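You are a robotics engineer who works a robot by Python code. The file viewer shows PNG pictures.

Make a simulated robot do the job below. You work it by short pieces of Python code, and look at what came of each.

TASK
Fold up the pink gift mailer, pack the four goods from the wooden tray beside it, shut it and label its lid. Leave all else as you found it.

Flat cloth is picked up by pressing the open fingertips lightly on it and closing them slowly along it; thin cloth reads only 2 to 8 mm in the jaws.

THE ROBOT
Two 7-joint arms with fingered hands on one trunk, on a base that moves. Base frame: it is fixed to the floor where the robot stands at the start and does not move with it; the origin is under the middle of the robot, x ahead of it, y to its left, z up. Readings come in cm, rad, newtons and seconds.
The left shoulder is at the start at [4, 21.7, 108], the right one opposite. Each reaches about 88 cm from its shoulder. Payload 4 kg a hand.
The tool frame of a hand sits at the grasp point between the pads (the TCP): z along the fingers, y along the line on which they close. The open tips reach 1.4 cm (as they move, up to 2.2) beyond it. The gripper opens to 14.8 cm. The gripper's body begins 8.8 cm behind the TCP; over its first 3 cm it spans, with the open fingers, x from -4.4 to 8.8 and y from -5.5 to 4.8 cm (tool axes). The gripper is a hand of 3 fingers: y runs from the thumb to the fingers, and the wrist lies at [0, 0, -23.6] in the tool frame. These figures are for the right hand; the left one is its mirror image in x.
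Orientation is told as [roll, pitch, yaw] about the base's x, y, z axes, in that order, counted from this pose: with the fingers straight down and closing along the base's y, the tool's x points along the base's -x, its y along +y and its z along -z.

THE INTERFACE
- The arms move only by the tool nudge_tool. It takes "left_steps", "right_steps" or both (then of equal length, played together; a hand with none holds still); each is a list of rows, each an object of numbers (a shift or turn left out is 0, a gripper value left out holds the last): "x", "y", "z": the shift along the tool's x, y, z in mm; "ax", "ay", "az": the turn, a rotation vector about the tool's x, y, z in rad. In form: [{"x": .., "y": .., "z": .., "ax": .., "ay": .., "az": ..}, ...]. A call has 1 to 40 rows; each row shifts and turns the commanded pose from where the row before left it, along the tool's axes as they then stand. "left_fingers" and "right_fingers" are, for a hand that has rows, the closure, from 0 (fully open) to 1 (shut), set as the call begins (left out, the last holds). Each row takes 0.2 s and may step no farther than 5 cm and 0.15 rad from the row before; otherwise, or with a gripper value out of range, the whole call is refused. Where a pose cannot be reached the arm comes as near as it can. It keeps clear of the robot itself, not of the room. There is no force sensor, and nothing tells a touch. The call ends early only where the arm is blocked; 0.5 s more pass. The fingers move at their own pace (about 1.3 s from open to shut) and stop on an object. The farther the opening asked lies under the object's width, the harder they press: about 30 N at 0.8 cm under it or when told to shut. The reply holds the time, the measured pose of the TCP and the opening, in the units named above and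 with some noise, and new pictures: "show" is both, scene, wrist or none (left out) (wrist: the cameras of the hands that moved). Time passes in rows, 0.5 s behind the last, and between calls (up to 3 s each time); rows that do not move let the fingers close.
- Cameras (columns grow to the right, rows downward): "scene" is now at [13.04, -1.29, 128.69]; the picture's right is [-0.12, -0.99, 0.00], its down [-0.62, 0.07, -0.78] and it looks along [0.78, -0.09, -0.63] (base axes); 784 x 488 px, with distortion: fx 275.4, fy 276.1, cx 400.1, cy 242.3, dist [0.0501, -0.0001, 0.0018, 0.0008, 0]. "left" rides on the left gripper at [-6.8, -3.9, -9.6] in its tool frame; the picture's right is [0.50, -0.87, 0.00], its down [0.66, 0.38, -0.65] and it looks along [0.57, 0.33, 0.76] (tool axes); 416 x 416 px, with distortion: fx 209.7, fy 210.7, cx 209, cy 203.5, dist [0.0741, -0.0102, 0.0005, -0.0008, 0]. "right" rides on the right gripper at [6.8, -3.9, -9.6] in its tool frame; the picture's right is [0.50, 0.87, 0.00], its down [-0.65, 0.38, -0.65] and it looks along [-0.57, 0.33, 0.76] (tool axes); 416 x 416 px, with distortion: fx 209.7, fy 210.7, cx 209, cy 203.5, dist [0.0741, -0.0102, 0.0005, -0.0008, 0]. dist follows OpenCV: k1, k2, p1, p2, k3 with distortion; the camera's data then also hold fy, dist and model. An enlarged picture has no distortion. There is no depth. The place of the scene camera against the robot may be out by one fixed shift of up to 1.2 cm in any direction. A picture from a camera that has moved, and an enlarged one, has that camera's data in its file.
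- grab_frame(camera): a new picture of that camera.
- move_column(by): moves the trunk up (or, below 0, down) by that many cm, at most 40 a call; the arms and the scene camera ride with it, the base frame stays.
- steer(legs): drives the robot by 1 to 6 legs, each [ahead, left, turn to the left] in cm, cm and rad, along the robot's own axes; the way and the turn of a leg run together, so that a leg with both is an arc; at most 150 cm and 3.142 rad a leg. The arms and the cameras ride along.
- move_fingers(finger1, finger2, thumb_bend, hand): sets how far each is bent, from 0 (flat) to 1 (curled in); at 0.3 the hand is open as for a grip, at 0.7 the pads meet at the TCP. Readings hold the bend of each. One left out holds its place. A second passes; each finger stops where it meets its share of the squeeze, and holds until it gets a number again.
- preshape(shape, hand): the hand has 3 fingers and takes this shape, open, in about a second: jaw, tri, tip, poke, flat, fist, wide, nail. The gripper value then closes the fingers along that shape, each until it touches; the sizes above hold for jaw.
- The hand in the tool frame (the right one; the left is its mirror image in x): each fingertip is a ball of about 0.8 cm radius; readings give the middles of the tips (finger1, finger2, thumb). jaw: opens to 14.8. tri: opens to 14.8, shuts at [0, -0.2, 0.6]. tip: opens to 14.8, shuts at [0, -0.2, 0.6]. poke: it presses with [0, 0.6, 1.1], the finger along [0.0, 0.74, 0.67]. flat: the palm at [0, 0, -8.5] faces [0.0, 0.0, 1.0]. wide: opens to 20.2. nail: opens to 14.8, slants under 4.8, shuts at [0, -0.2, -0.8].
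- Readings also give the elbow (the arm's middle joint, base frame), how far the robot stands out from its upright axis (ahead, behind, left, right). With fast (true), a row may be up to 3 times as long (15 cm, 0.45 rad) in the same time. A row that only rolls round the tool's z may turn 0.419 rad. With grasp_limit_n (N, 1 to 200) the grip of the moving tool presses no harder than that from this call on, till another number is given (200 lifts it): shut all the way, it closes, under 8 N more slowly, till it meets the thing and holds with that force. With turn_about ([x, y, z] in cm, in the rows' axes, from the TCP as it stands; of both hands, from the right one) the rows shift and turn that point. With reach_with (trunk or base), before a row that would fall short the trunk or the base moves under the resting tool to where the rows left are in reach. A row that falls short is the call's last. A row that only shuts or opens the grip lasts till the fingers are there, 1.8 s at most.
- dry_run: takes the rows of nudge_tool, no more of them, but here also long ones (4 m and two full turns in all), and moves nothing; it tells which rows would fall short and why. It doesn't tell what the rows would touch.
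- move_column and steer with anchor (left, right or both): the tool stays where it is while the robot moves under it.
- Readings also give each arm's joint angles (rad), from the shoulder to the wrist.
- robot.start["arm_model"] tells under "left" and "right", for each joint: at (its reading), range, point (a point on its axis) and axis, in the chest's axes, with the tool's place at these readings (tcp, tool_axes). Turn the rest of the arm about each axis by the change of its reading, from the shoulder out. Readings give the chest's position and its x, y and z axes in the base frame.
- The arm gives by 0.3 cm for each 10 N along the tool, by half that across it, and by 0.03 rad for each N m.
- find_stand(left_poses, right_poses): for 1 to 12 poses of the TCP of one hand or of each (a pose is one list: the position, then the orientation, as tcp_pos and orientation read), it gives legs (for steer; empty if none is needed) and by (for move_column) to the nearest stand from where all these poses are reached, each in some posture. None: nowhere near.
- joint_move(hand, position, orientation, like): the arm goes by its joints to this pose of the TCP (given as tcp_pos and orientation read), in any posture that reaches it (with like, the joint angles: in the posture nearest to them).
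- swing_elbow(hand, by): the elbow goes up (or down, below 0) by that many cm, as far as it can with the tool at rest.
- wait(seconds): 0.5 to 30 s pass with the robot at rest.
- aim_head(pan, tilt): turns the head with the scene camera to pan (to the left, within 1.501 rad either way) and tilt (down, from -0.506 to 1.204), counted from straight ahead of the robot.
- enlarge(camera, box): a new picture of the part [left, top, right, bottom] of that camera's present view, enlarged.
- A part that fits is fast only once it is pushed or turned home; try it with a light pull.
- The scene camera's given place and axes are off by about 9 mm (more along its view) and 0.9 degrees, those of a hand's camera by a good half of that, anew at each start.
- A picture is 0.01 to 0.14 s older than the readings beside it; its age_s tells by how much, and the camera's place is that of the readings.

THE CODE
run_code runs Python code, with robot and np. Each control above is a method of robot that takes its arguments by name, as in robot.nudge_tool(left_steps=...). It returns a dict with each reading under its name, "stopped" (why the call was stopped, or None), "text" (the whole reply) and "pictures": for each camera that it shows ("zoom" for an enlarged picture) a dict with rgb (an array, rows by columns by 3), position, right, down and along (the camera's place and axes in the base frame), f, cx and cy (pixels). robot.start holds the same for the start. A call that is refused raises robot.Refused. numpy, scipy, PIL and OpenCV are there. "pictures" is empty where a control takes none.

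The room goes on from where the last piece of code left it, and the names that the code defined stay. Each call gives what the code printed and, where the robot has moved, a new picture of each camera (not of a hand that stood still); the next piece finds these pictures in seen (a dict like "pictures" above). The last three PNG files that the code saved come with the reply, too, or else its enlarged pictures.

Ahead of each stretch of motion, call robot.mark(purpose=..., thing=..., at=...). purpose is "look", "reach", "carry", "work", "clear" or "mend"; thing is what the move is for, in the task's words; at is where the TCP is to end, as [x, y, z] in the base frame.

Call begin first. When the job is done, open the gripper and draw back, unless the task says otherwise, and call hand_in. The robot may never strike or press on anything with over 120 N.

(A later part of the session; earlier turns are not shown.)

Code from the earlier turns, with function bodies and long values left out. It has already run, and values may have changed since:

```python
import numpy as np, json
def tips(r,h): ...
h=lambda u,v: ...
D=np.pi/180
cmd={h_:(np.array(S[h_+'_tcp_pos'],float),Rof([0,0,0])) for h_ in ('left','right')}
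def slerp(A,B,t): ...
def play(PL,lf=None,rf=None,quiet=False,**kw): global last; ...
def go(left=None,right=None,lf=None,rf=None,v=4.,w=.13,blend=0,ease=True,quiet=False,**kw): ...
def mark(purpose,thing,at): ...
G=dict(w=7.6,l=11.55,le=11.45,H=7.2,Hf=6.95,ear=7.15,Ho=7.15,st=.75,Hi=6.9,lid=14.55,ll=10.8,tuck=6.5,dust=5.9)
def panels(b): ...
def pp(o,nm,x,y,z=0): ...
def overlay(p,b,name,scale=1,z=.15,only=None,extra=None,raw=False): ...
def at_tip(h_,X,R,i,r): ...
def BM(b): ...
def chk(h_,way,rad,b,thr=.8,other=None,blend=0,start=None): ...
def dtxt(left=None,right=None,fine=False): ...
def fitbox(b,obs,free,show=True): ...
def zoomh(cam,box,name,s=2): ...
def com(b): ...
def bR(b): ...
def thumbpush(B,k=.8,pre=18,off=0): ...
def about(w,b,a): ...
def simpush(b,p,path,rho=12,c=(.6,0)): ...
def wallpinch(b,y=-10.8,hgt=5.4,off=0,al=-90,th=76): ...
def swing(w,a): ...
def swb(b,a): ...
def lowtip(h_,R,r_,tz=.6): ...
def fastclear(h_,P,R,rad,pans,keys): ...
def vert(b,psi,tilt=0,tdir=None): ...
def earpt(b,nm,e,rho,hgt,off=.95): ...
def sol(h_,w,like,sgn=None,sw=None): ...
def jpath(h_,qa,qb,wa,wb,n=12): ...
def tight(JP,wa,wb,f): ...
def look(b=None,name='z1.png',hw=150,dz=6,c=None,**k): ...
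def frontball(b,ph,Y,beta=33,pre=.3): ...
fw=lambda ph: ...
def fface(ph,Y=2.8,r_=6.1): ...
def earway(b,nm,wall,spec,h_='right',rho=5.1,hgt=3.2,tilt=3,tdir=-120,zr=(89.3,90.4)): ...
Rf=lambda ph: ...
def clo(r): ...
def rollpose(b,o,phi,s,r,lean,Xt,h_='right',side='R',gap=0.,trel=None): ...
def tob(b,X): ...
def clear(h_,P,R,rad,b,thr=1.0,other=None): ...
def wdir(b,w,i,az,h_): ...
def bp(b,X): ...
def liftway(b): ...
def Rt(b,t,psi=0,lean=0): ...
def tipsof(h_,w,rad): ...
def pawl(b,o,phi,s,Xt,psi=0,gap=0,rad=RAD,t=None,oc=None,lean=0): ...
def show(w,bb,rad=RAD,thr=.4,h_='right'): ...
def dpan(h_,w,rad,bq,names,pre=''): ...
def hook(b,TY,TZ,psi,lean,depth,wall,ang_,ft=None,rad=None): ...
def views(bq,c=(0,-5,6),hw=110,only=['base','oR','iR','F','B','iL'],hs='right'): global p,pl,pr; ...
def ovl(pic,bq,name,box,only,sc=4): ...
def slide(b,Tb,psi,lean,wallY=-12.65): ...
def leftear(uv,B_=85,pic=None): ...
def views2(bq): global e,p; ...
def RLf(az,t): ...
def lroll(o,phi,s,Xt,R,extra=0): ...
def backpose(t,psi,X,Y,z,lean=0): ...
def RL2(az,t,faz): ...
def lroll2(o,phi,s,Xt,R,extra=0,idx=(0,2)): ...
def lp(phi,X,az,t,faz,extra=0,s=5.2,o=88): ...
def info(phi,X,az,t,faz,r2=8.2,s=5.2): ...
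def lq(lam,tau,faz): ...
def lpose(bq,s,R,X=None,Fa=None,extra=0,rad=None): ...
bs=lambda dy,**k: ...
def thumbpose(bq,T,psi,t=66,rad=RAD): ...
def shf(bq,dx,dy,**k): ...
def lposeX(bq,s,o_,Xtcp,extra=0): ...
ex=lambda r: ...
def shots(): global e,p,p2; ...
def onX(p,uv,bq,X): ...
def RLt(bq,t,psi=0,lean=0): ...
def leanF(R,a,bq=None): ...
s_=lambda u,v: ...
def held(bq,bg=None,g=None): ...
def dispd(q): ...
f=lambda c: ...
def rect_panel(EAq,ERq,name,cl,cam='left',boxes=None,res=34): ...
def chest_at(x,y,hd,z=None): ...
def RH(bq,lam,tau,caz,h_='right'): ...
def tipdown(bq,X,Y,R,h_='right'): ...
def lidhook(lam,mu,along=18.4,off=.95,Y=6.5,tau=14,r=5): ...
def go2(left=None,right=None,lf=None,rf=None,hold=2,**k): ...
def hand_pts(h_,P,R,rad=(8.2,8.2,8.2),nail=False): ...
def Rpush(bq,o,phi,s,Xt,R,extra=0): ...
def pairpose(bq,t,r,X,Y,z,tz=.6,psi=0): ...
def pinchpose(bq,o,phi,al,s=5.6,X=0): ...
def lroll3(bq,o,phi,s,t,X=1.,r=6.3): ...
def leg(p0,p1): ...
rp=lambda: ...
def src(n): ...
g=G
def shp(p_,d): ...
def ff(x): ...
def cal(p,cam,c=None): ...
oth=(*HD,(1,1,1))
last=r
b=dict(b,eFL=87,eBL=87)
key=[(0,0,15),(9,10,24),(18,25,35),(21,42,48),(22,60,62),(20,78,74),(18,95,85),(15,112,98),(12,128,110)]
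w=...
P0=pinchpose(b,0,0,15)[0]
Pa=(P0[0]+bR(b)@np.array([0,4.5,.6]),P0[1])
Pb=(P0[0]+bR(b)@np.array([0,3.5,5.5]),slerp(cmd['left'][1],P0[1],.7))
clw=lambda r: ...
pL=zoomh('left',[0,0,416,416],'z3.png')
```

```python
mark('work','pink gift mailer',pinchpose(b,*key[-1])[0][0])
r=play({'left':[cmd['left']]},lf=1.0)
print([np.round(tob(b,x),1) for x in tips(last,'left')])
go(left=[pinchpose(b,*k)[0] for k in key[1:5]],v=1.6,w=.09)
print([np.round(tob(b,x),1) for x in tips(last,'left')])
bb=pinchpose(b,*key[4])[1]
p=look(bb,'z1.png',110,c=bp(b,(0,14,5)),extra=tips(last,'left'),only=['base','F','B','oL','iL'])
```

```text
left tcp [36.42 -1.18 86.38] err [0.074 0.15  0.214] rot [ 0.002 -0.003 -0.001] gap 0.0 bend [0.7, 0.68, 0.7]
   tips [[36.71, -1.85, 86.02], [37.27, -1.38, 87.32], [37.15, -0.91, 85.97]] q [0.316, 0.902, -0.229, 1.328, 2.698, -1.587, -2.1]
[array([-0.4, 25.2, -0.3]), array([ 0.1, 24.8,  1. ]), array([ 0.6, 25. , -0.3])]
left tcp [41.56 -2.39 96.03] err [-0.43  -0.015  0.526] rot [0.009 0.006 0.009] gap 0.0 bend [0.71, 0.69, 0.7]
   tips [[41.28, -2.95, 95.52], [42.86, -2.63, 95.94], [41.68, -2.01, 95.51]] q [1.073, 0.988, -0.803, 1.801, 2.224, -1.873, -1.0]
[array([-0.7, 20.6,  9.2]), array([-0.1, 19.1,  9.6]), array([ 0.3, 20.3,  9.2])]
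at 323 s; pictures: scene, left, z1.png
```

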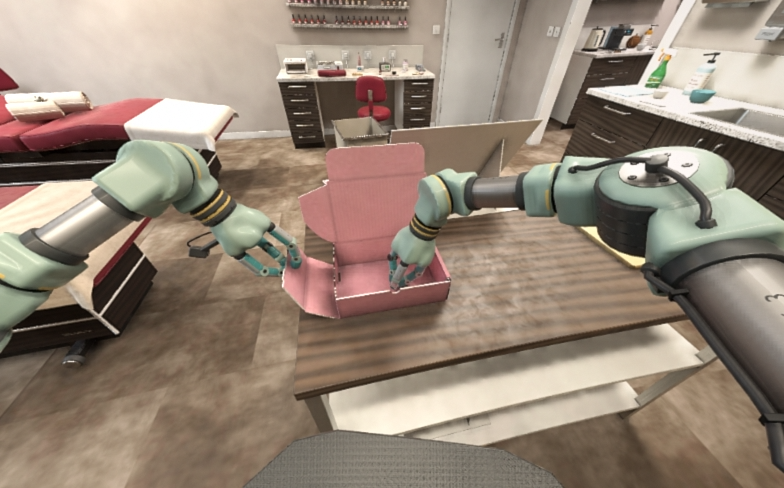

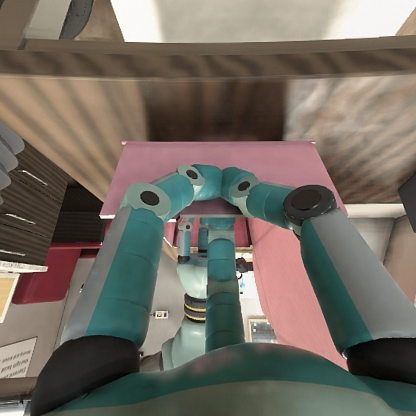

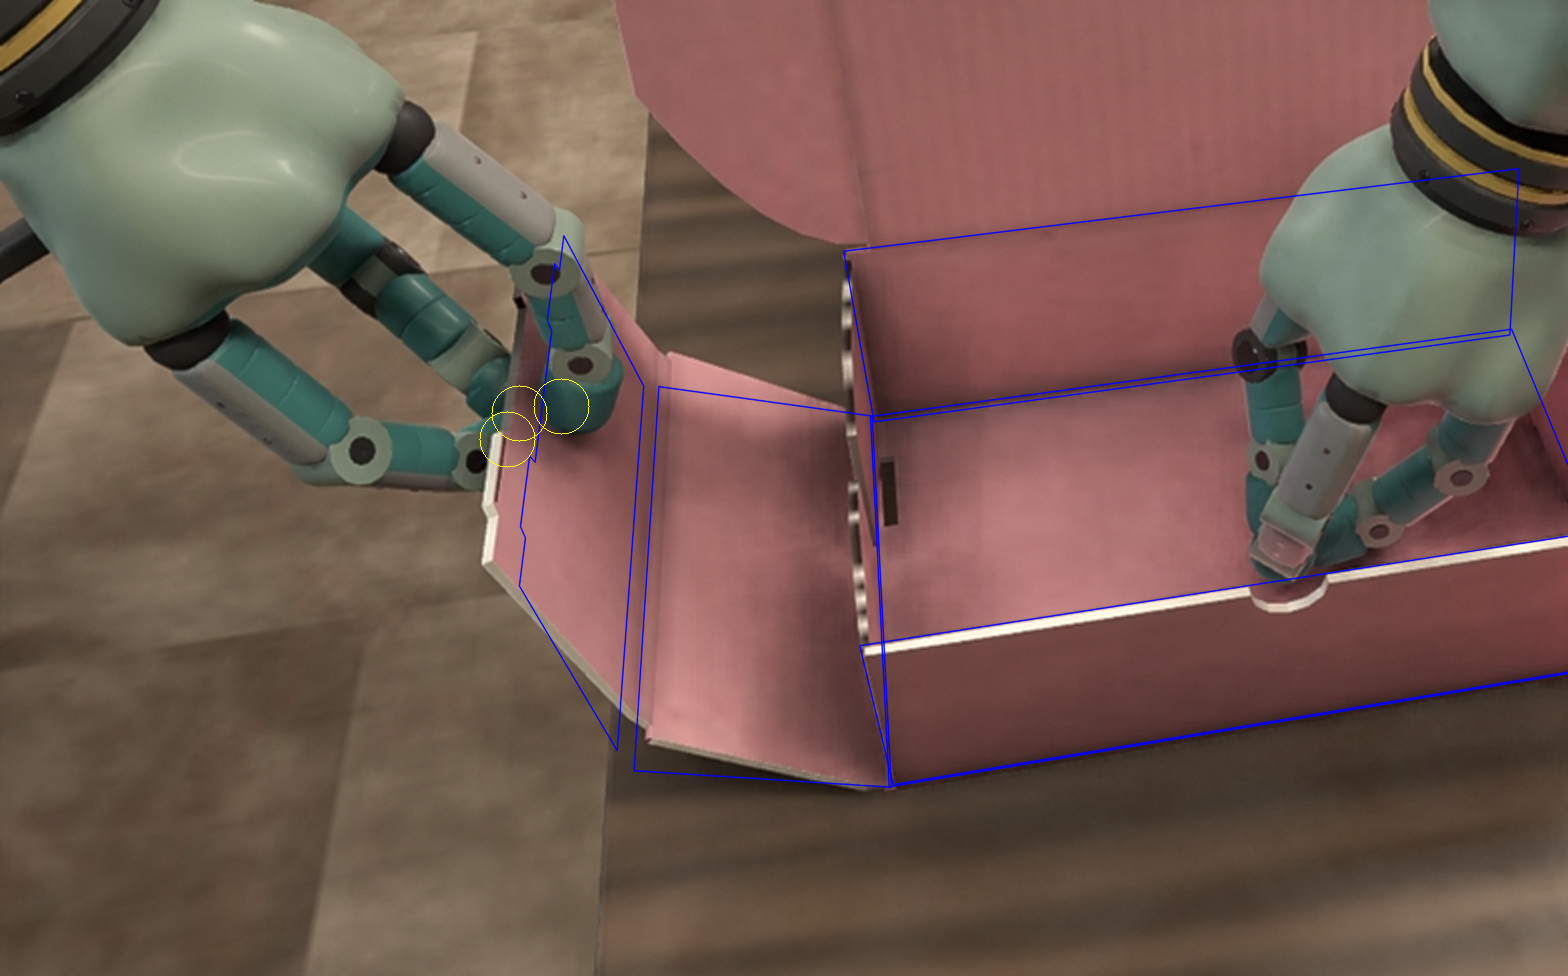

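```python
ob=[(p,'iL',g['Hi'],7.03,h(487,563),0),(p,'oL',g['Ho'],7.7,h(650,741),0),(p,'oL',g['Ho'],-7.7,h(669,353),.15),(p,'iL',g['Hi']+.35,2.75,h(497,433),0)]
bb=fitbox(dict(b,oL=35,iL=30),ob,['oL','iL'])
O=panels(bb);M=O['iL'][0]
print([np.round(M[:3,:3].T@(x-M[:3,3]),2) for x in tips(last,'left')])
```

```text
{'oL': 33.58, 'iL': 39.37} res [-0.3 -0.7 -0.9  0.3  1.7  1.3 -0.2 -0.6]
[array([ 5.22,  0.7 , -1.12]), array([5.19, 0.1 , 0.43]), array([ 5.15, -0.31, -0.91])]
at 323 s; pictures: none, as the robot has not moved
```

```python
key2=[(29,56,68),(24,76,77),(19,96,87),(15,113,98),(11,130,110)]
way=[pinchpose(b,*k,s=5.2)[0] for k in key2]
print([np.round(tob(b,w[0]),1) for w in way],np.round(tob(b,cmd['left'][0]),1))
print(clear('left',*way[-1],(1,1,1),pinchpose(b,*key2[-1])[1],2.5,other=oth),dtxt(left=way,fine=True))
go(left=way,v=1.6,w=.09)
print([np.round(tob(b,x),1) for x in tips(last,'left')])
bb=pinchpose(b,*key2[-1])[1]
p=look(bb,'z1.png',110,c=bp(b,(0,14,5)),extra=tips(last,'left'),only=['base','F','B','oL','iL'])
```

```text
[array([ 0. , 19.2,  9.7]), array([-0. , 18. ,  9.2]), array([ 0. , 16.7,  8.3]), array([ 0. , 15.7,  7.3]), array([-0. , 14.8,  6. ])] [ 0.  20.   9.2]
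{'eFL': ('f1m', 0.45), 'eBL': ('f1m', 0.47), 'iL': ('f1d', -0.49)} every row is in reach
left tcp [46.81 -3.25 92.54] err [-0.275  0.069  0.209] rot [0.017 0.011 0.007] gap 0.0 bend [0.71, 0.67, 0.7]
   tips [[46.22, -3.76, 92.32], [47.64, -3.48, 91.46], [46.51, -2.88, 92.07]] q [1.574, 0.504, -1.607, 1.569, 2.405, -2.419, -0.335]
[array([-0.6, 15.6,  6. ]), array([-0.1, 14.2,  5.2]), array([ 0.3, 15.4,  5.8])]
at 326 s; pictures: scene, left, z1.png
```

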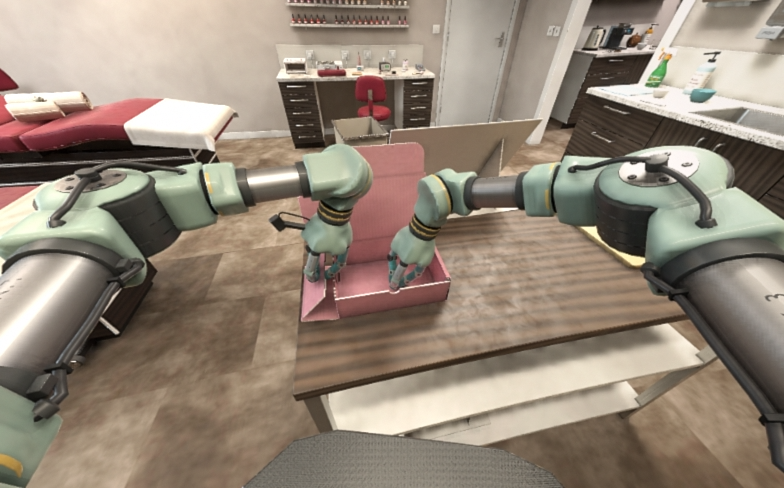

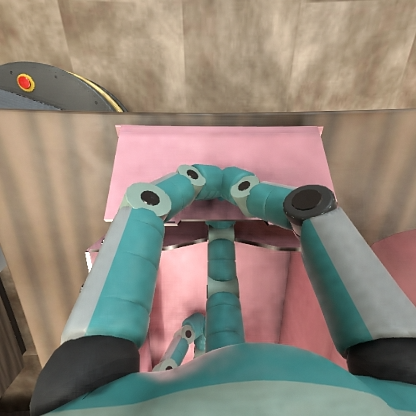

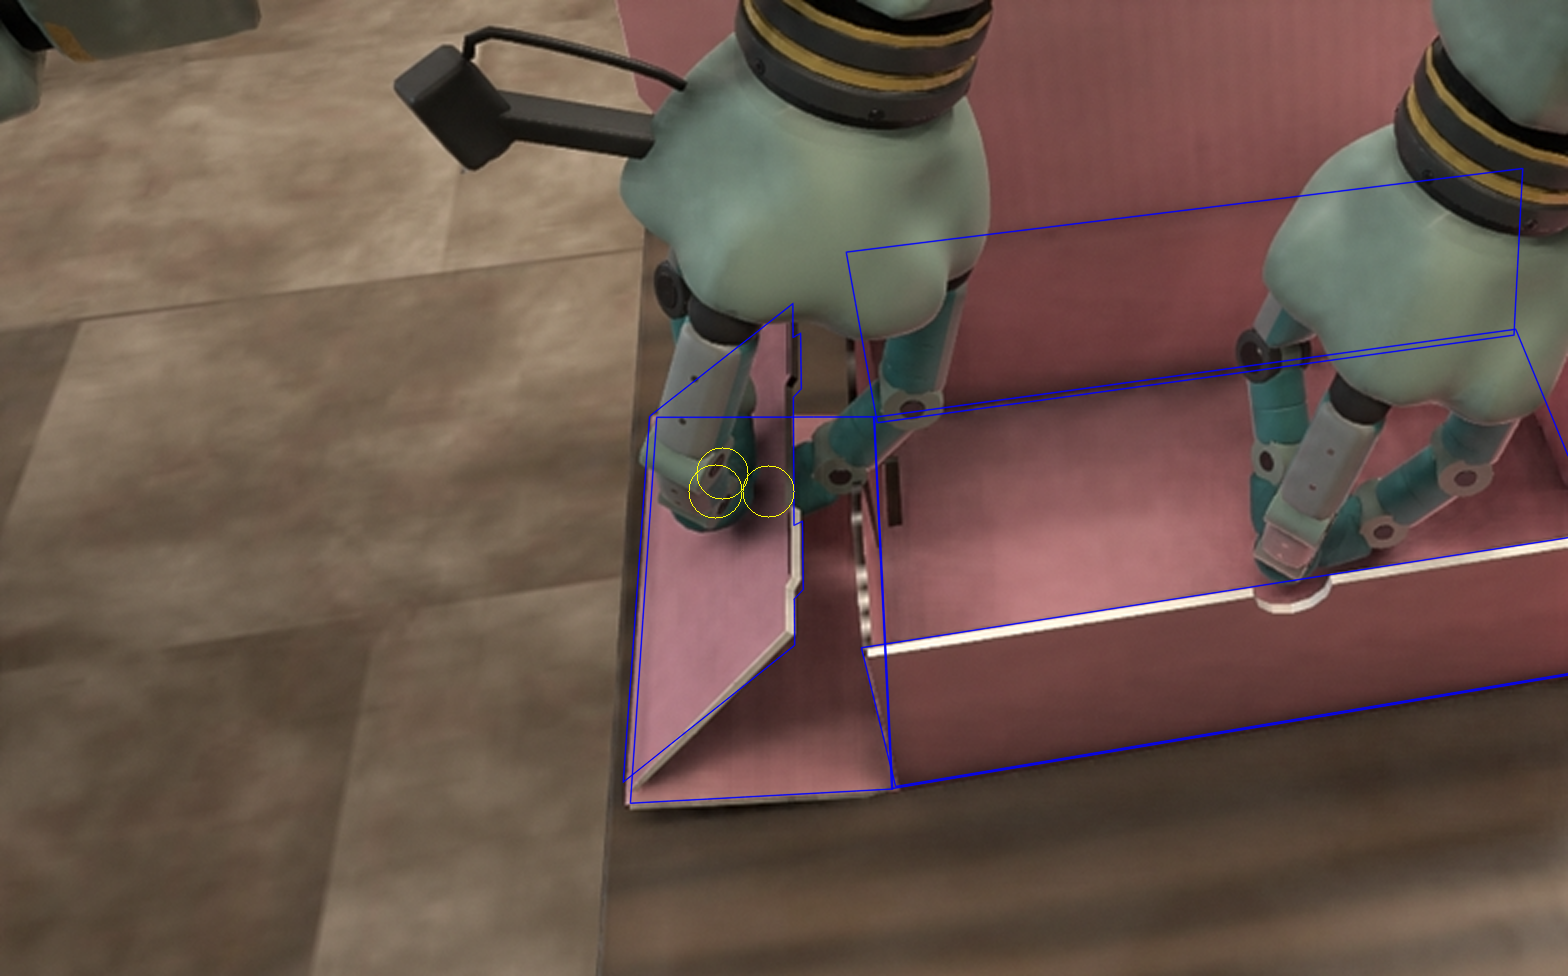

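```python
back=[pinchpose(b,*k,s=5.2)[0] for k in [(14,110,98),(16,90,85),(15,72,73)]]
bR_=dict(b,oL=12,iL=66)
Q0=lroll3(b,12,66,5.7,55)[0]
Qp=(Q0[0]+bR(b)@np.array([0,2.2,.5]),Q0[1])
Qa=(back[-1][0]+bR(b)@np.array([0,1.5,3.6]),slerp(back[-1][1],Q0[1],.3))
Qb=(Qp[0]+bR(b)@np.array([0,.3,4]),slerp(back[-1][1],Q0[1],.85))
print([np.round(tob(b,w[0]),1) for w in (back[-1],Qa,Qb,Qp)])
print(chk('left',[Qa,Qb,Qp],(6.3,)*3,bR_,1.5,other=oth,blend=1.5,start=back[-1]),dtxt(left=back+[Qa,Qb,Qp],fine=True))
```

```text
[array([ 0. , 19.7,  8.1]), array([ 0. , 21.2, 11.7]), array([ 1. , 27.8,  7.1]), array([ 1. , 27.5,  3.1])]
{} every row is in reach
at 326 s; pictures: scene
```

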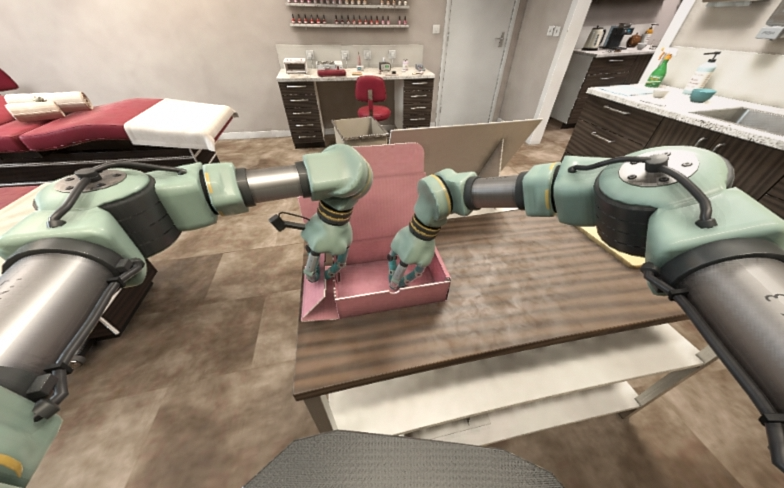

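```python
go(left=back,v=2,w=.12,quiet=True)
mark('reach','pink gift mailer',Qp[0])
go2(left=[Qa,Qb,Qp],lf=clw(6.3),hold=1,v=2.2,w=.12,blend=1.5)
print([np.round(tob(b,x),1) for x in tips(last,'left')])
p=look(bR_,'z1.png',110,c=bp(b,(0,14,5)),extra=tips(last,'left'),only=['base','F','B','oL','iL'])
```

```text
left tcp [34.92 -0.13 89.49] err [ 0.149 -0.108  0.112] rot [ 0.001 -0.001  0.006] gap 10.85 bend [0.4, 0.4, 0.41]
   tips [[32.66, -5.13, 86.58], [38.84, -0.87, 94.28], [34.64, 5.51, 86.58]] q [0.49, 1.087, -0.4, 1.524, 2.468, -1.524, -1.82]
[array([-4.4, 28.6,  0.3]), array([ 0.9, 23.3,  8. ]), array([ 6.4, 28.6,  0.3])]
at 331 s; pictures: scene, left, z1.png
```

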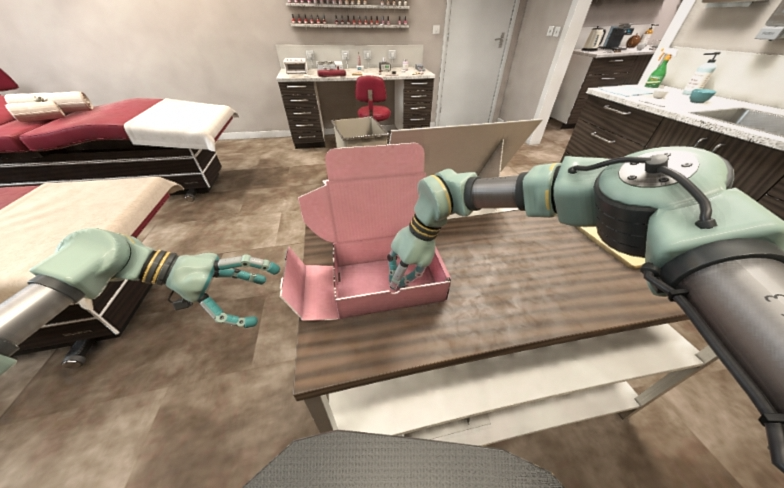

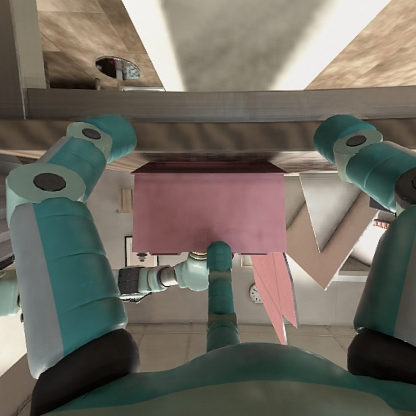

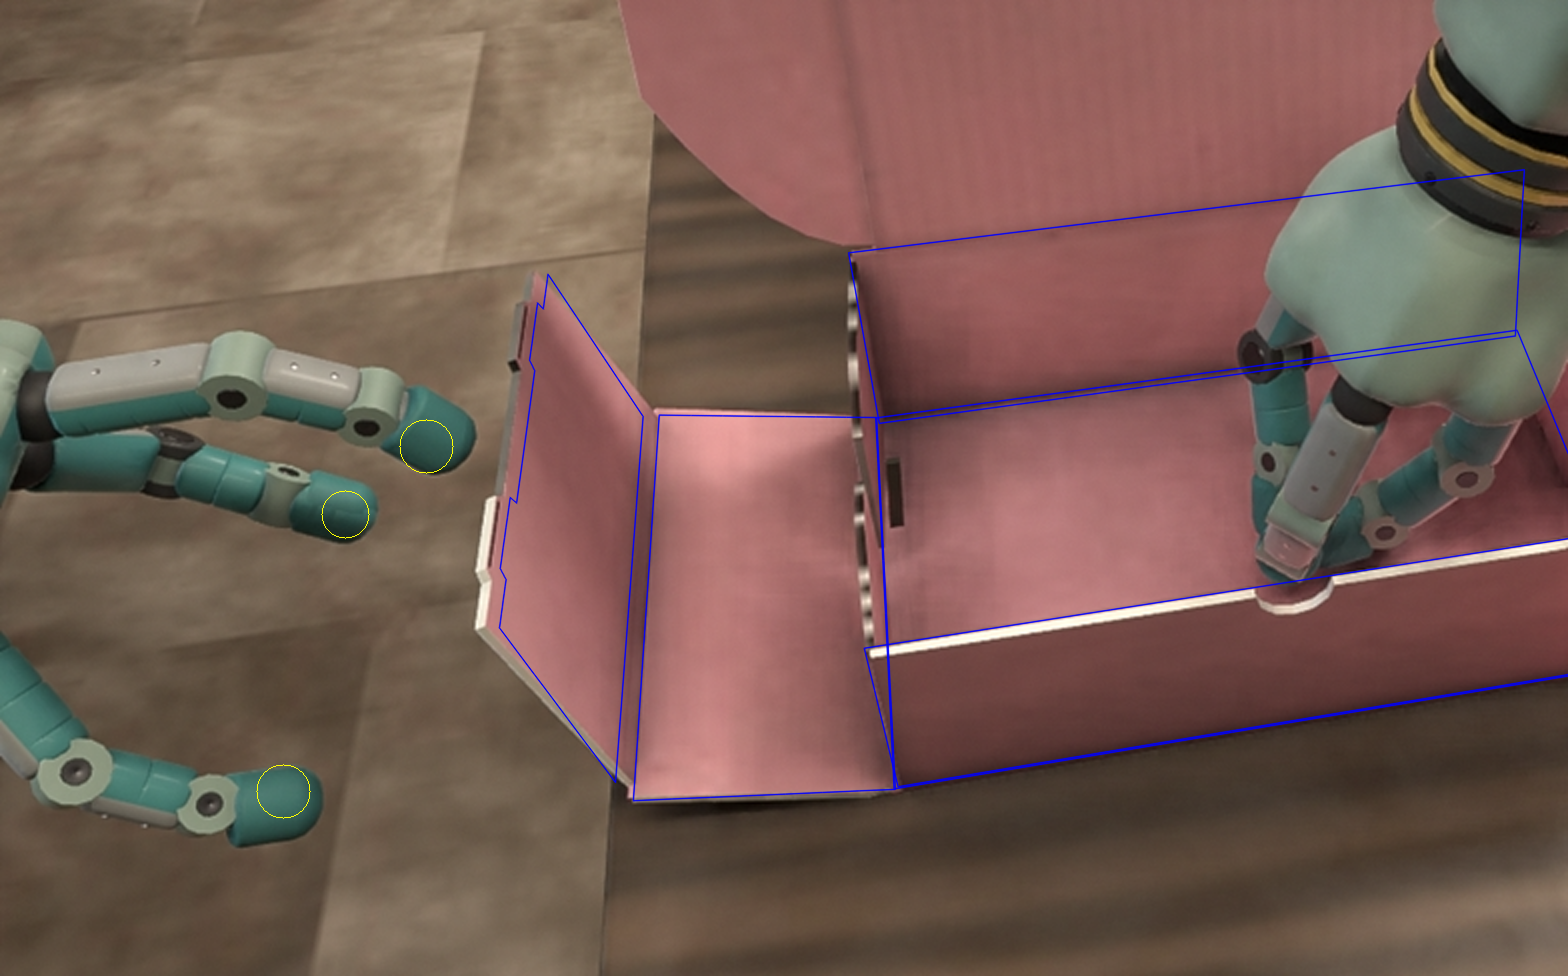

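```python
keyR=[(13,63,5.9,55),(22,72,5.65,55),(33,83,5.35,55),(44,92,5.05,55),(56,98,4.8,53)]
way=[]
for k in keyR:
    w,bb=lroll3(b,*k);way.append(w);print(k,np.round(tob(b,w[0]),1),clear('left',*w,(6.3,)*3,bb,1.6,other=oth))
print(dtxt(left=way,fine=True))
mark('work','pink gift mailer',way[-1][0])
go(left=way,v=1.8)
print([np.round(tob(b,x),1) for x in tips(last,'left')])
p=look(bb,'z1.png',110,c=bp(b,(0,10,5)),extra=tips(last,'left'),only=['base','F','B','oL','iL'])
```

```text
(13, 63, 5.9, 55) [ 1.  25.5  2.8] {'iL': ('f1t', -0.0)}
(22, 72, 5.65, 55) [ 1.  23.2  4.2] {'iL': ('f1t', -0.0)}
(33, 83, 5.35, 55) [ 1.  20.4  5. ] {'iL': ('f1t', -0.0)}
(44, 92, 5.05, 55) [ 1.  17.8  5.1] {'iL': ('f1t', -0.0), 'table': ('f2t', 1.57)}
(56, 98, 4.8, 53) [ 1.  15.7  4.9] {'iL': ('f1t', 0.0), 'table': ('f2t', 1.46)}
every row is in reach
left tcp [46.31 -2.33 91.23] err [-0.031 -0.166 -0.01 ] rot [0.005 0.001 0.005] gap 11.04 bend [0.4, 0.4, 0.4]
   tips [[43.92, -7.41, 88.29], [50.51, -3.12, 95.91], [45.9, 3.37, 88.4]] q [0.681, 0.925, -0.548, 1.698, 2.182, -1.424, -1.503]
[array([-4.6, 17.2,  2. ]), array([ 0.8, 11.4,  9.6]), array([ 6.4, 17.2,  2.1])]
at 333 s; pictures: scene, left, z1.png
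```

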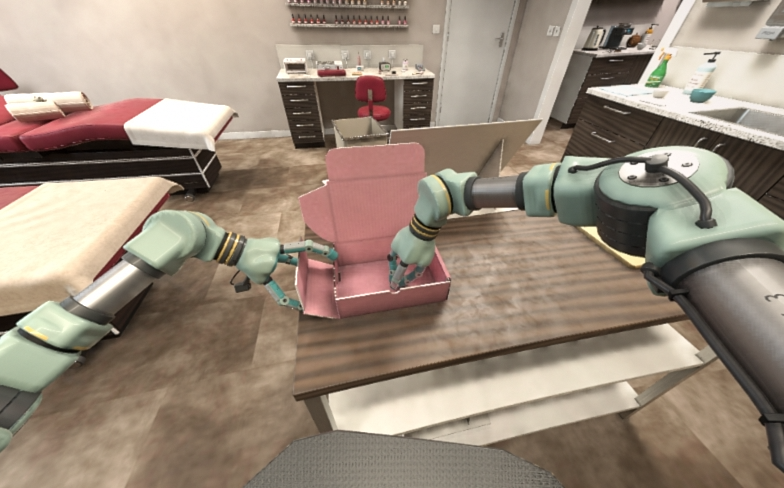

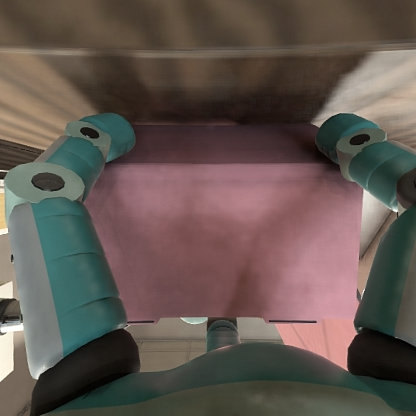

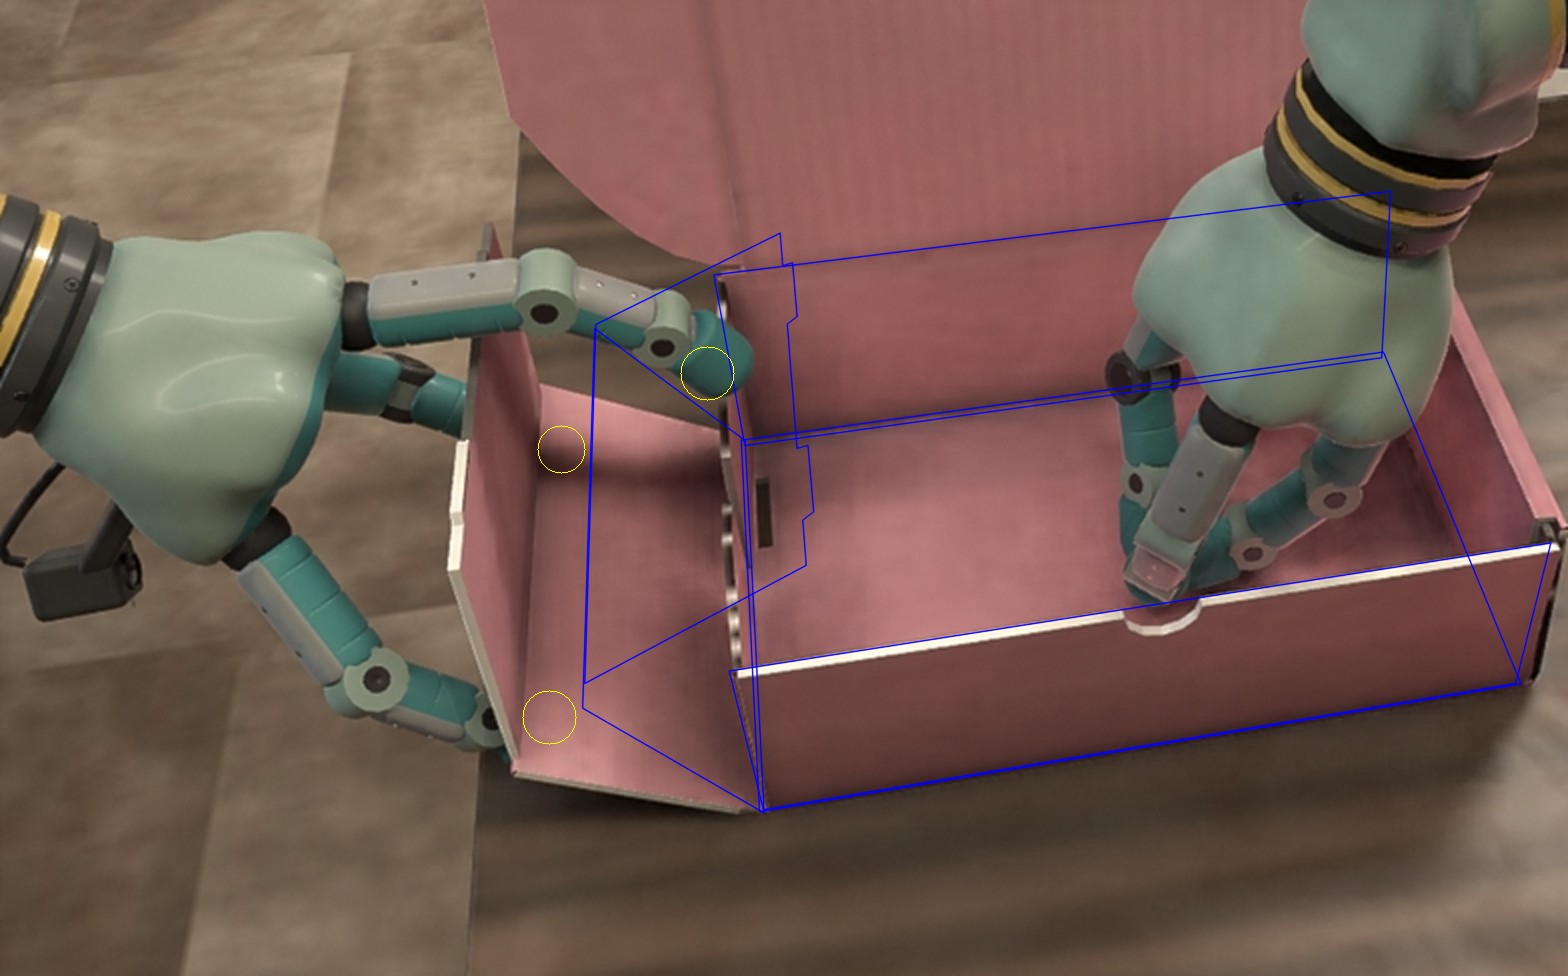

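```python
bb=fitbox(dict(b,oL=30,iL=63),[(p,'iL',g['Hi'],7.03,h(453,570),0),(p,'oL',g['Ho'],7.7,h(513,773),0),(p,'oL',g['Ho'],-7.7,h(543,385),.15),(p,'iL',g['Hi']+.35,2.75,h(461,441),0)],['oL','iL'])
def pairwall(bq,o,rho,t,r,X=.2,off=1.03):
    return pairpose(bq,t,r,X,G['l']+rho*np.cos(o*D)+off*np.sin(o*D),rho*np.sin(o*D)-off*np.cos(o*D))
keyP=[(33,5.9,62,7.3),(45,5.7,69,7.3),(60,5.4,70,7.3),(74,5.15,67,7.3),(84,5.0,62,7.3)]
way=[]
for k in keyP:
    w=pairwall(b,*k);way.append(w);print(k,np.round(tob(b,w[0]),1),clear('left',*w,(7.3,)*3,dict(b,oL=k[0],iL=bb['iL']),1.8,other=oth))
print(np.round(tob(b,cmd['left'][0]),1),dtxt(left=way,fine=True))
```

```text
{'oL': 31.45, 'iL': 61.67} res [-0.5 -0.2  0.4 -0.  -1.9  0.1  0.4 -0.5]
(33, 5.9, 62, 7.3) [ 0.2 15.9  5.8] {'oL': ('f0t', 0.08), 'sL': ('f0d', 0.17), 'iL': ('f0m', 0.56), 'table': ('f2t', 1.75)}
(45, 5.7, 69, 7.3) [ 0.2 15.6  6.9] {'oL': ('f0t', 0.08), 'sL': ('f0d', 0.59), 'iL': ('f1m', 0.84)}
(60, 5.4, 70, 7.3) [ 0.2 14.5  7.8] {'oL': ('f0t', 0.08), 'sL': ('f0d', 0.95), 'iL': ('f1t', 0.69)}
(74, 5.15, 67, 7.3) [ 0.2 13.1  8.3] {'eFL': ('f0t', 1.45), 'eBL': ('f2t', 1.47), 'oL': ('f0t', 0.08), 'sL': ('f0d', 1.24), 'iL': ('f1t', 1.71)}
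(84, 5.0, 62, 7.3) [ 0.2 11.9  8.4] {'F': ('f0t', 1.6), 'B': ('f2t', 1.37), 'eFL': ('f0t', 0.59), 'eBL': ('f2t', 0.61), 'oL': ('f0t', 0.08), 'sL': ('f0d', 1.41)}
[ 1.  15.7  4.9] every row is in reach
at 333 s; pictures: scene
```

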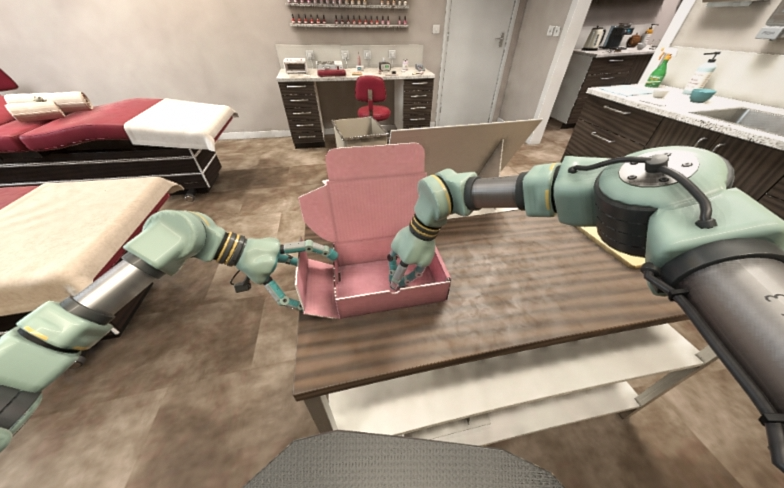

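```python
keyP=[(33,5.9,63,7.3),(45,5.7,71,7.3),(60,5.4,73,7.3),(74,5.15,68,7.3),(84,5.0,61,7.3)]
way=[pairwall(b,*k) for k in keyP]
mark('work','pink gift mailer',way[-1][0])
go(left=way,lf=clw(7.3),v=1.2,w=.1)
print([np.round(tob(b,x),1) for x in tips(last,'left')])
bb=dict(b,oL=84,iL=62)
p=look(bb,'z1.png',110,c=bp(b,(0,8,6)),extra=tips(last,'left'),only=['base','F','B','oL','iL'])
```

```text
left tcp [49.95 -3.58 94.79] err [-0.056  0.076  0.142] rot [0.003 0.002 0.003] gap 12.98 bend [0.34, 0.35, 0.35]
   tips [[47.51, -9.65, 91.46], [53.92, -4.33, 100.91], [49.84, 2.73, 91.41]] q [0.682, 0.876, -0.52, 1.745, 2.194, -1.332, -1.497]
[array([-6.2, 13.2,  5.2]), array([ 0.2,  7.9, 14.6]), array([ 6.4, 13.2,  5.1])]
at 336 s; pictures: scene, left, z1.png
```

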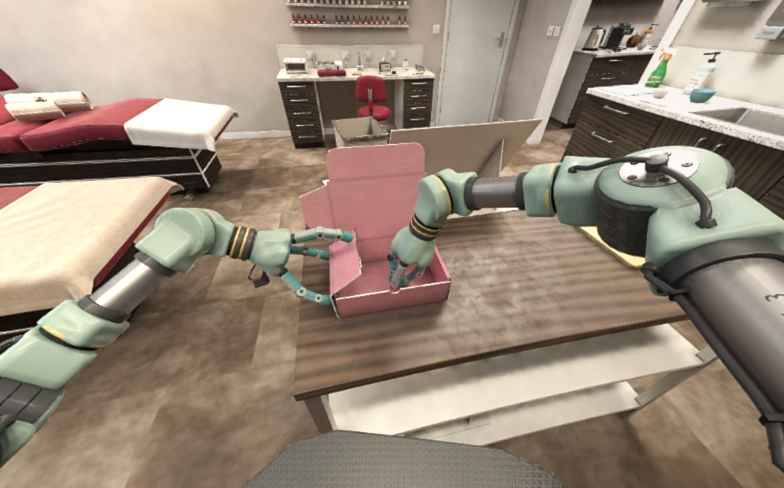

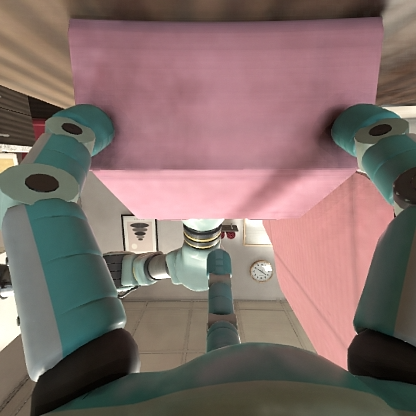

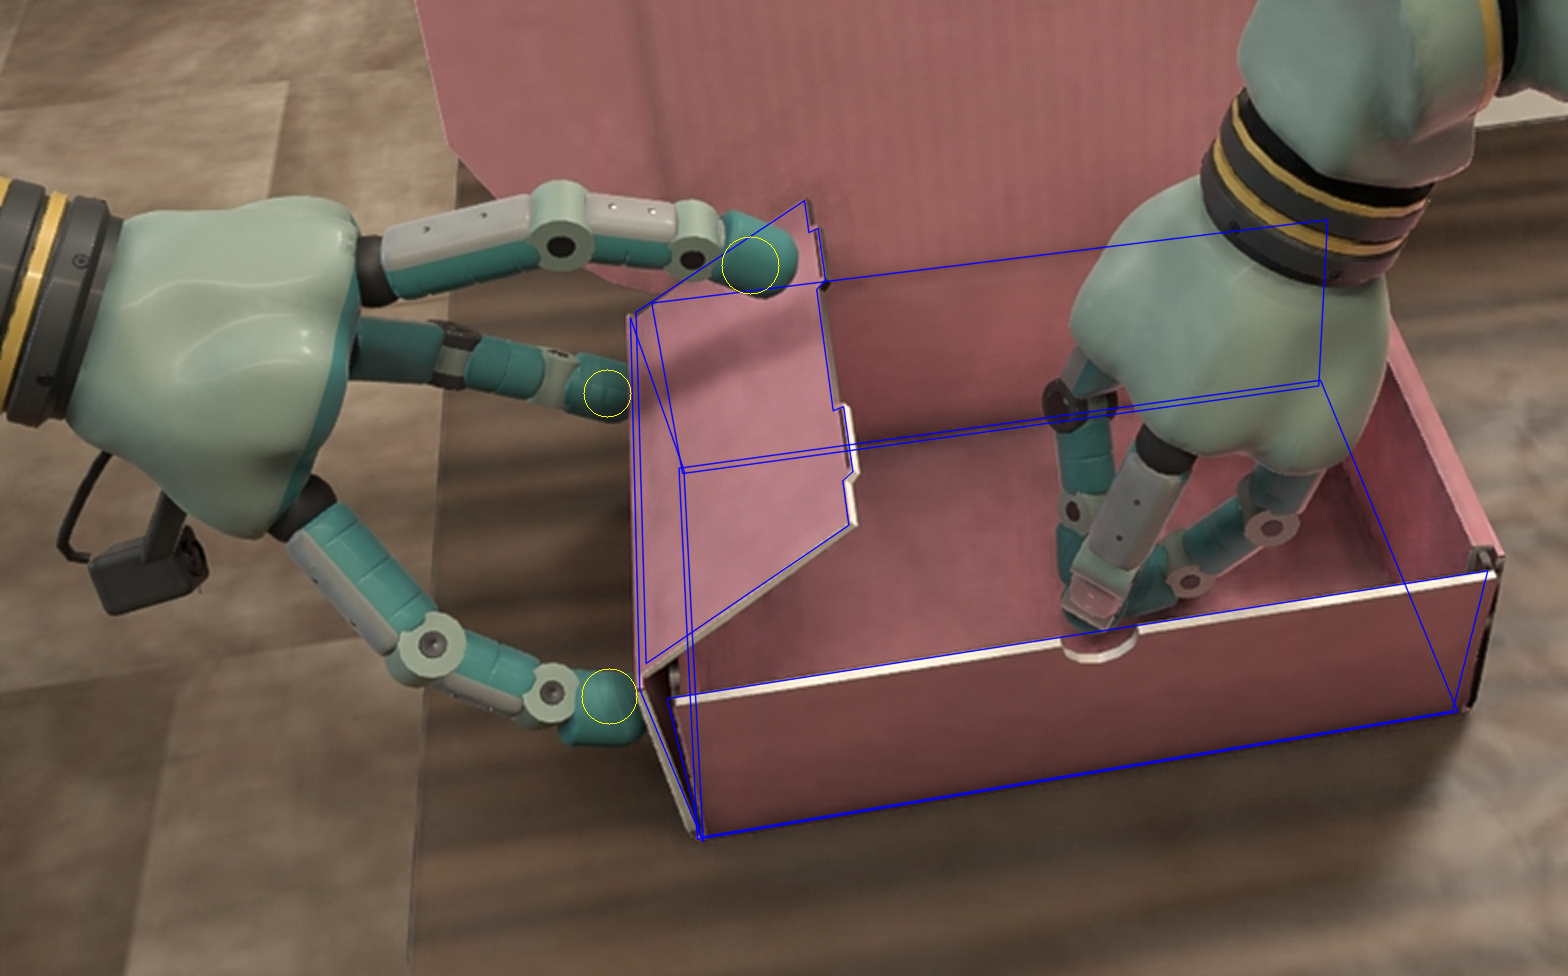

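```python
from scipy.optimize import brentq
def lpress(bq,o,phi,s,r2,rp_=7.3,X=.4,off=1.03):
    bb=dict(bq,oL=o,iL=phi);O=panels(bb);sy=np.sign(O['iL'][0][:3,1]@bR(bq)[:,0]);T=pp(O,'iL',s,sy*X,-.95);Tb=tob(bq,T);d=r2+rp_/2
    f_=lambda t:((Tb[1]+d*np.cos(t*D)-G['l'])*np.sin(o*D)-(Tb[2]-d*np.sin(t*D))*np.cos(o*D))-off
    t=brentq(f_,5,85);return at_tip('left',T,RLt(bq,t),1,r2),bb,t
radL=(7.3,4.6,7.3)
way=[]
for k in [(84,60,5.2),(84.5,75,5.1),(85,88,5.0),(85,100,4.9)]:
    w,bb,t=lpress(b,*k,4.6);way.append(w);print(k,round(t,1),np.round(tob(b,w[0]),1),[np.round(tob(b,x),1) for x in tipsof('left',w,radL)][:2],clear('left',*w,radL,bb,1.3,other=oth))
print(dtxt(left=way,fine=True))
RE=RH(b,2,42,-35)
for k in [(85,100,5.3,-3.5),(86,120,5.0,-3.5),(86,140,4.6,-3.2),(87,160,4.1,-3),(88,180,3.6,-3)]:
    w,bb=Rpush(b,*k,RE);print(k,np.round(tob(b,w[0]),1),clear('right',*w,(1,1,1),bb,2.0,other=(*way[-1],radL)))
```

```text
(84, 60, 5.2) 54.8 [ 0.4 11.5  8.2] [array([-5.9, 13.1,  4.9]), array([ 0.4,  8.3, 11.6])] {'B': ('f2t', 1.24), 'eFL': ('f0t', 0.59), 'eBL': ('f2t', 0.62), 'oL': ('f0t', 0.08), 'iL': ('f1t', -0.0)}
(84.5, 75, 5.1) 47.1 [ 0.4 11.   7.5] [array([-5.9, 13. ,  4.4]), array([ 0.4,  7.4, 10.4])] {'B': ('f2t', 1.14), 'eFL': ('f0t', 0.5), 'eBL': ('f2t', 0.54), 'oL': ('f0t', 0.08), 'iL': ('f1t', 0.0)}
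(85, 88, 5.0) 42.8 [ 0.4 10.6  6.6] [array([-5.9, 12.9,  3.6]), array([0.4, 6.8, 9.3])] {'B': ('f2t', 1.02), 'eFL': ('f0t', 0.4), 'eBL': ('f2t', 0.44), 'oL': ('f0t', 0.08), 'iL': ('f1t', -0.0)}
(85, 100, 4.9) 41.9 [ 0.4 10.5  5.5] [array([-5.9, 12.8,  2.7]), array([0.4, 6.7, 8.2])] {'B': ('f2t', 0.88), 'eFL': ('f0t', 0.31), 'eBL': ('f2t', 0.35), 'oL': ('f0t', 0.08), 'iL': ('f1t', -0.0)}
every row is in reach
(85, 100, 5.3, -3.5) [-3.5  5.8  8.9] {'iL': ('f0t', -0.24), 'hand': ('f2d', 1.34)}
(86, 120, 5.0, -3.5) [-3.5  6.   6.8] {'iL': ('f0t', -0.11), 'hand': ('f2m', 0.58)}
(86, 140, 4.6, -3.2) [-3.2  7.1  5.3] {'F': ('f1m', 1.64), 'iL': ('f1t', -0.02), 'hand': ('f2m', -0.75)}
(87, 160, 4.1, -3) [-3.   8.2  4.4] {'F': ('f1p', 1.21), 'eFL': ('f1t', 1.71), 'oL': ('f1t', 1.82), 'iL': ('f1t', -0.1), 'hand': ('f2p', -1.23)}
(88, 180, 3.6, -3) [-3.   9.3  4.1] {'base': ('f0t', 2.0), 'F': ('f1p', 0.95), 'eFL': ('f1t', 0.56), 'oL': ('f1t', 0.58), 'sL': ('f1m', 1.09), 'iL': ('f1t', -0.17), 'hand': ('f2p', -1.35)}
at 336 s; pictures: scene
```

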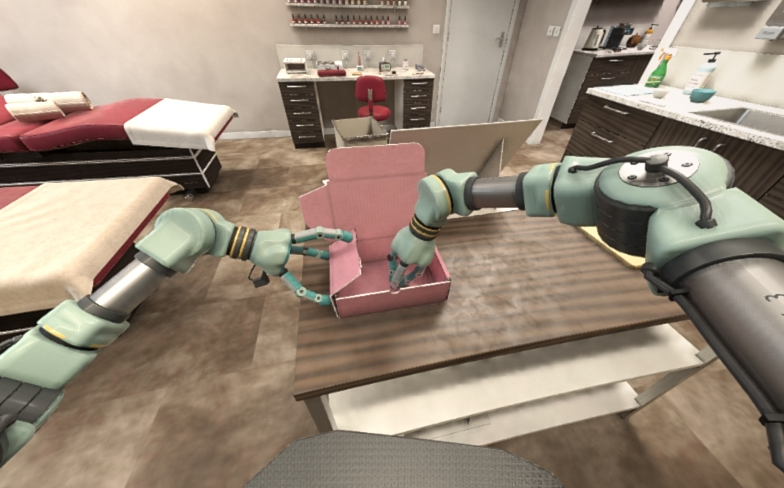

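```python
way=[lpress(b,*k,4.6)[0] for k in [(84,60,5.2),(84.5,75,5.1),(85,90,5.0),(85,105,4.9)]]
mark('work','pink gift mailer',way[-1][0])
r=robot.move_fingers(finger1=.35,finger2=.5,thumb_bend=.35,hand='left');last=r;print(r['left_bend'],r['left_fingertips'])
go(left=way,v=1.0,w=.08)
print([np.round(tob(b,x),1) for x in tips(last,'left')])
bb=dict(b,oL=85,iL=105)
p=look(bb,'z1.png',110,c=bp(b,(0,8,6)),extra=tips(last,'left'),only=['base','F','B','oL','iL'])
pR=zoomh('right',[0,0,416,416],'z2.png');overlay(pR,bb,'z2.png',2,only=['iL','eFL','eBL'])
```

```text
[0.35, 0.5, 0.37] [[-6.03, 4.03, 0.5], [3.86, 2.19, 0.66], [-0.03, -7.31, 0.54]]
left tcp [51.6  -3.79 91.57] err [ 0.186 -0.077  0.177] rot [ 0.004 -0.001  0.003] gap 10.57 bend [0.37, 0.5, 0.37]
   tips [[48.26, -9.03, 88.47], [55.33, -4.45, 94.14], [50.39, 2.86, 88.74]] q [0.904, 0.833, -0.768, 1.765, 2.011, -1.52, -1.18]
[array([-5.4, 12.6,  2.2]), array([0.4, 6.5, 7.8]), array([ 6.7, 12.7,  2.4])]
at 339 s; pictures: scene, left, z1.png, z2.png
```

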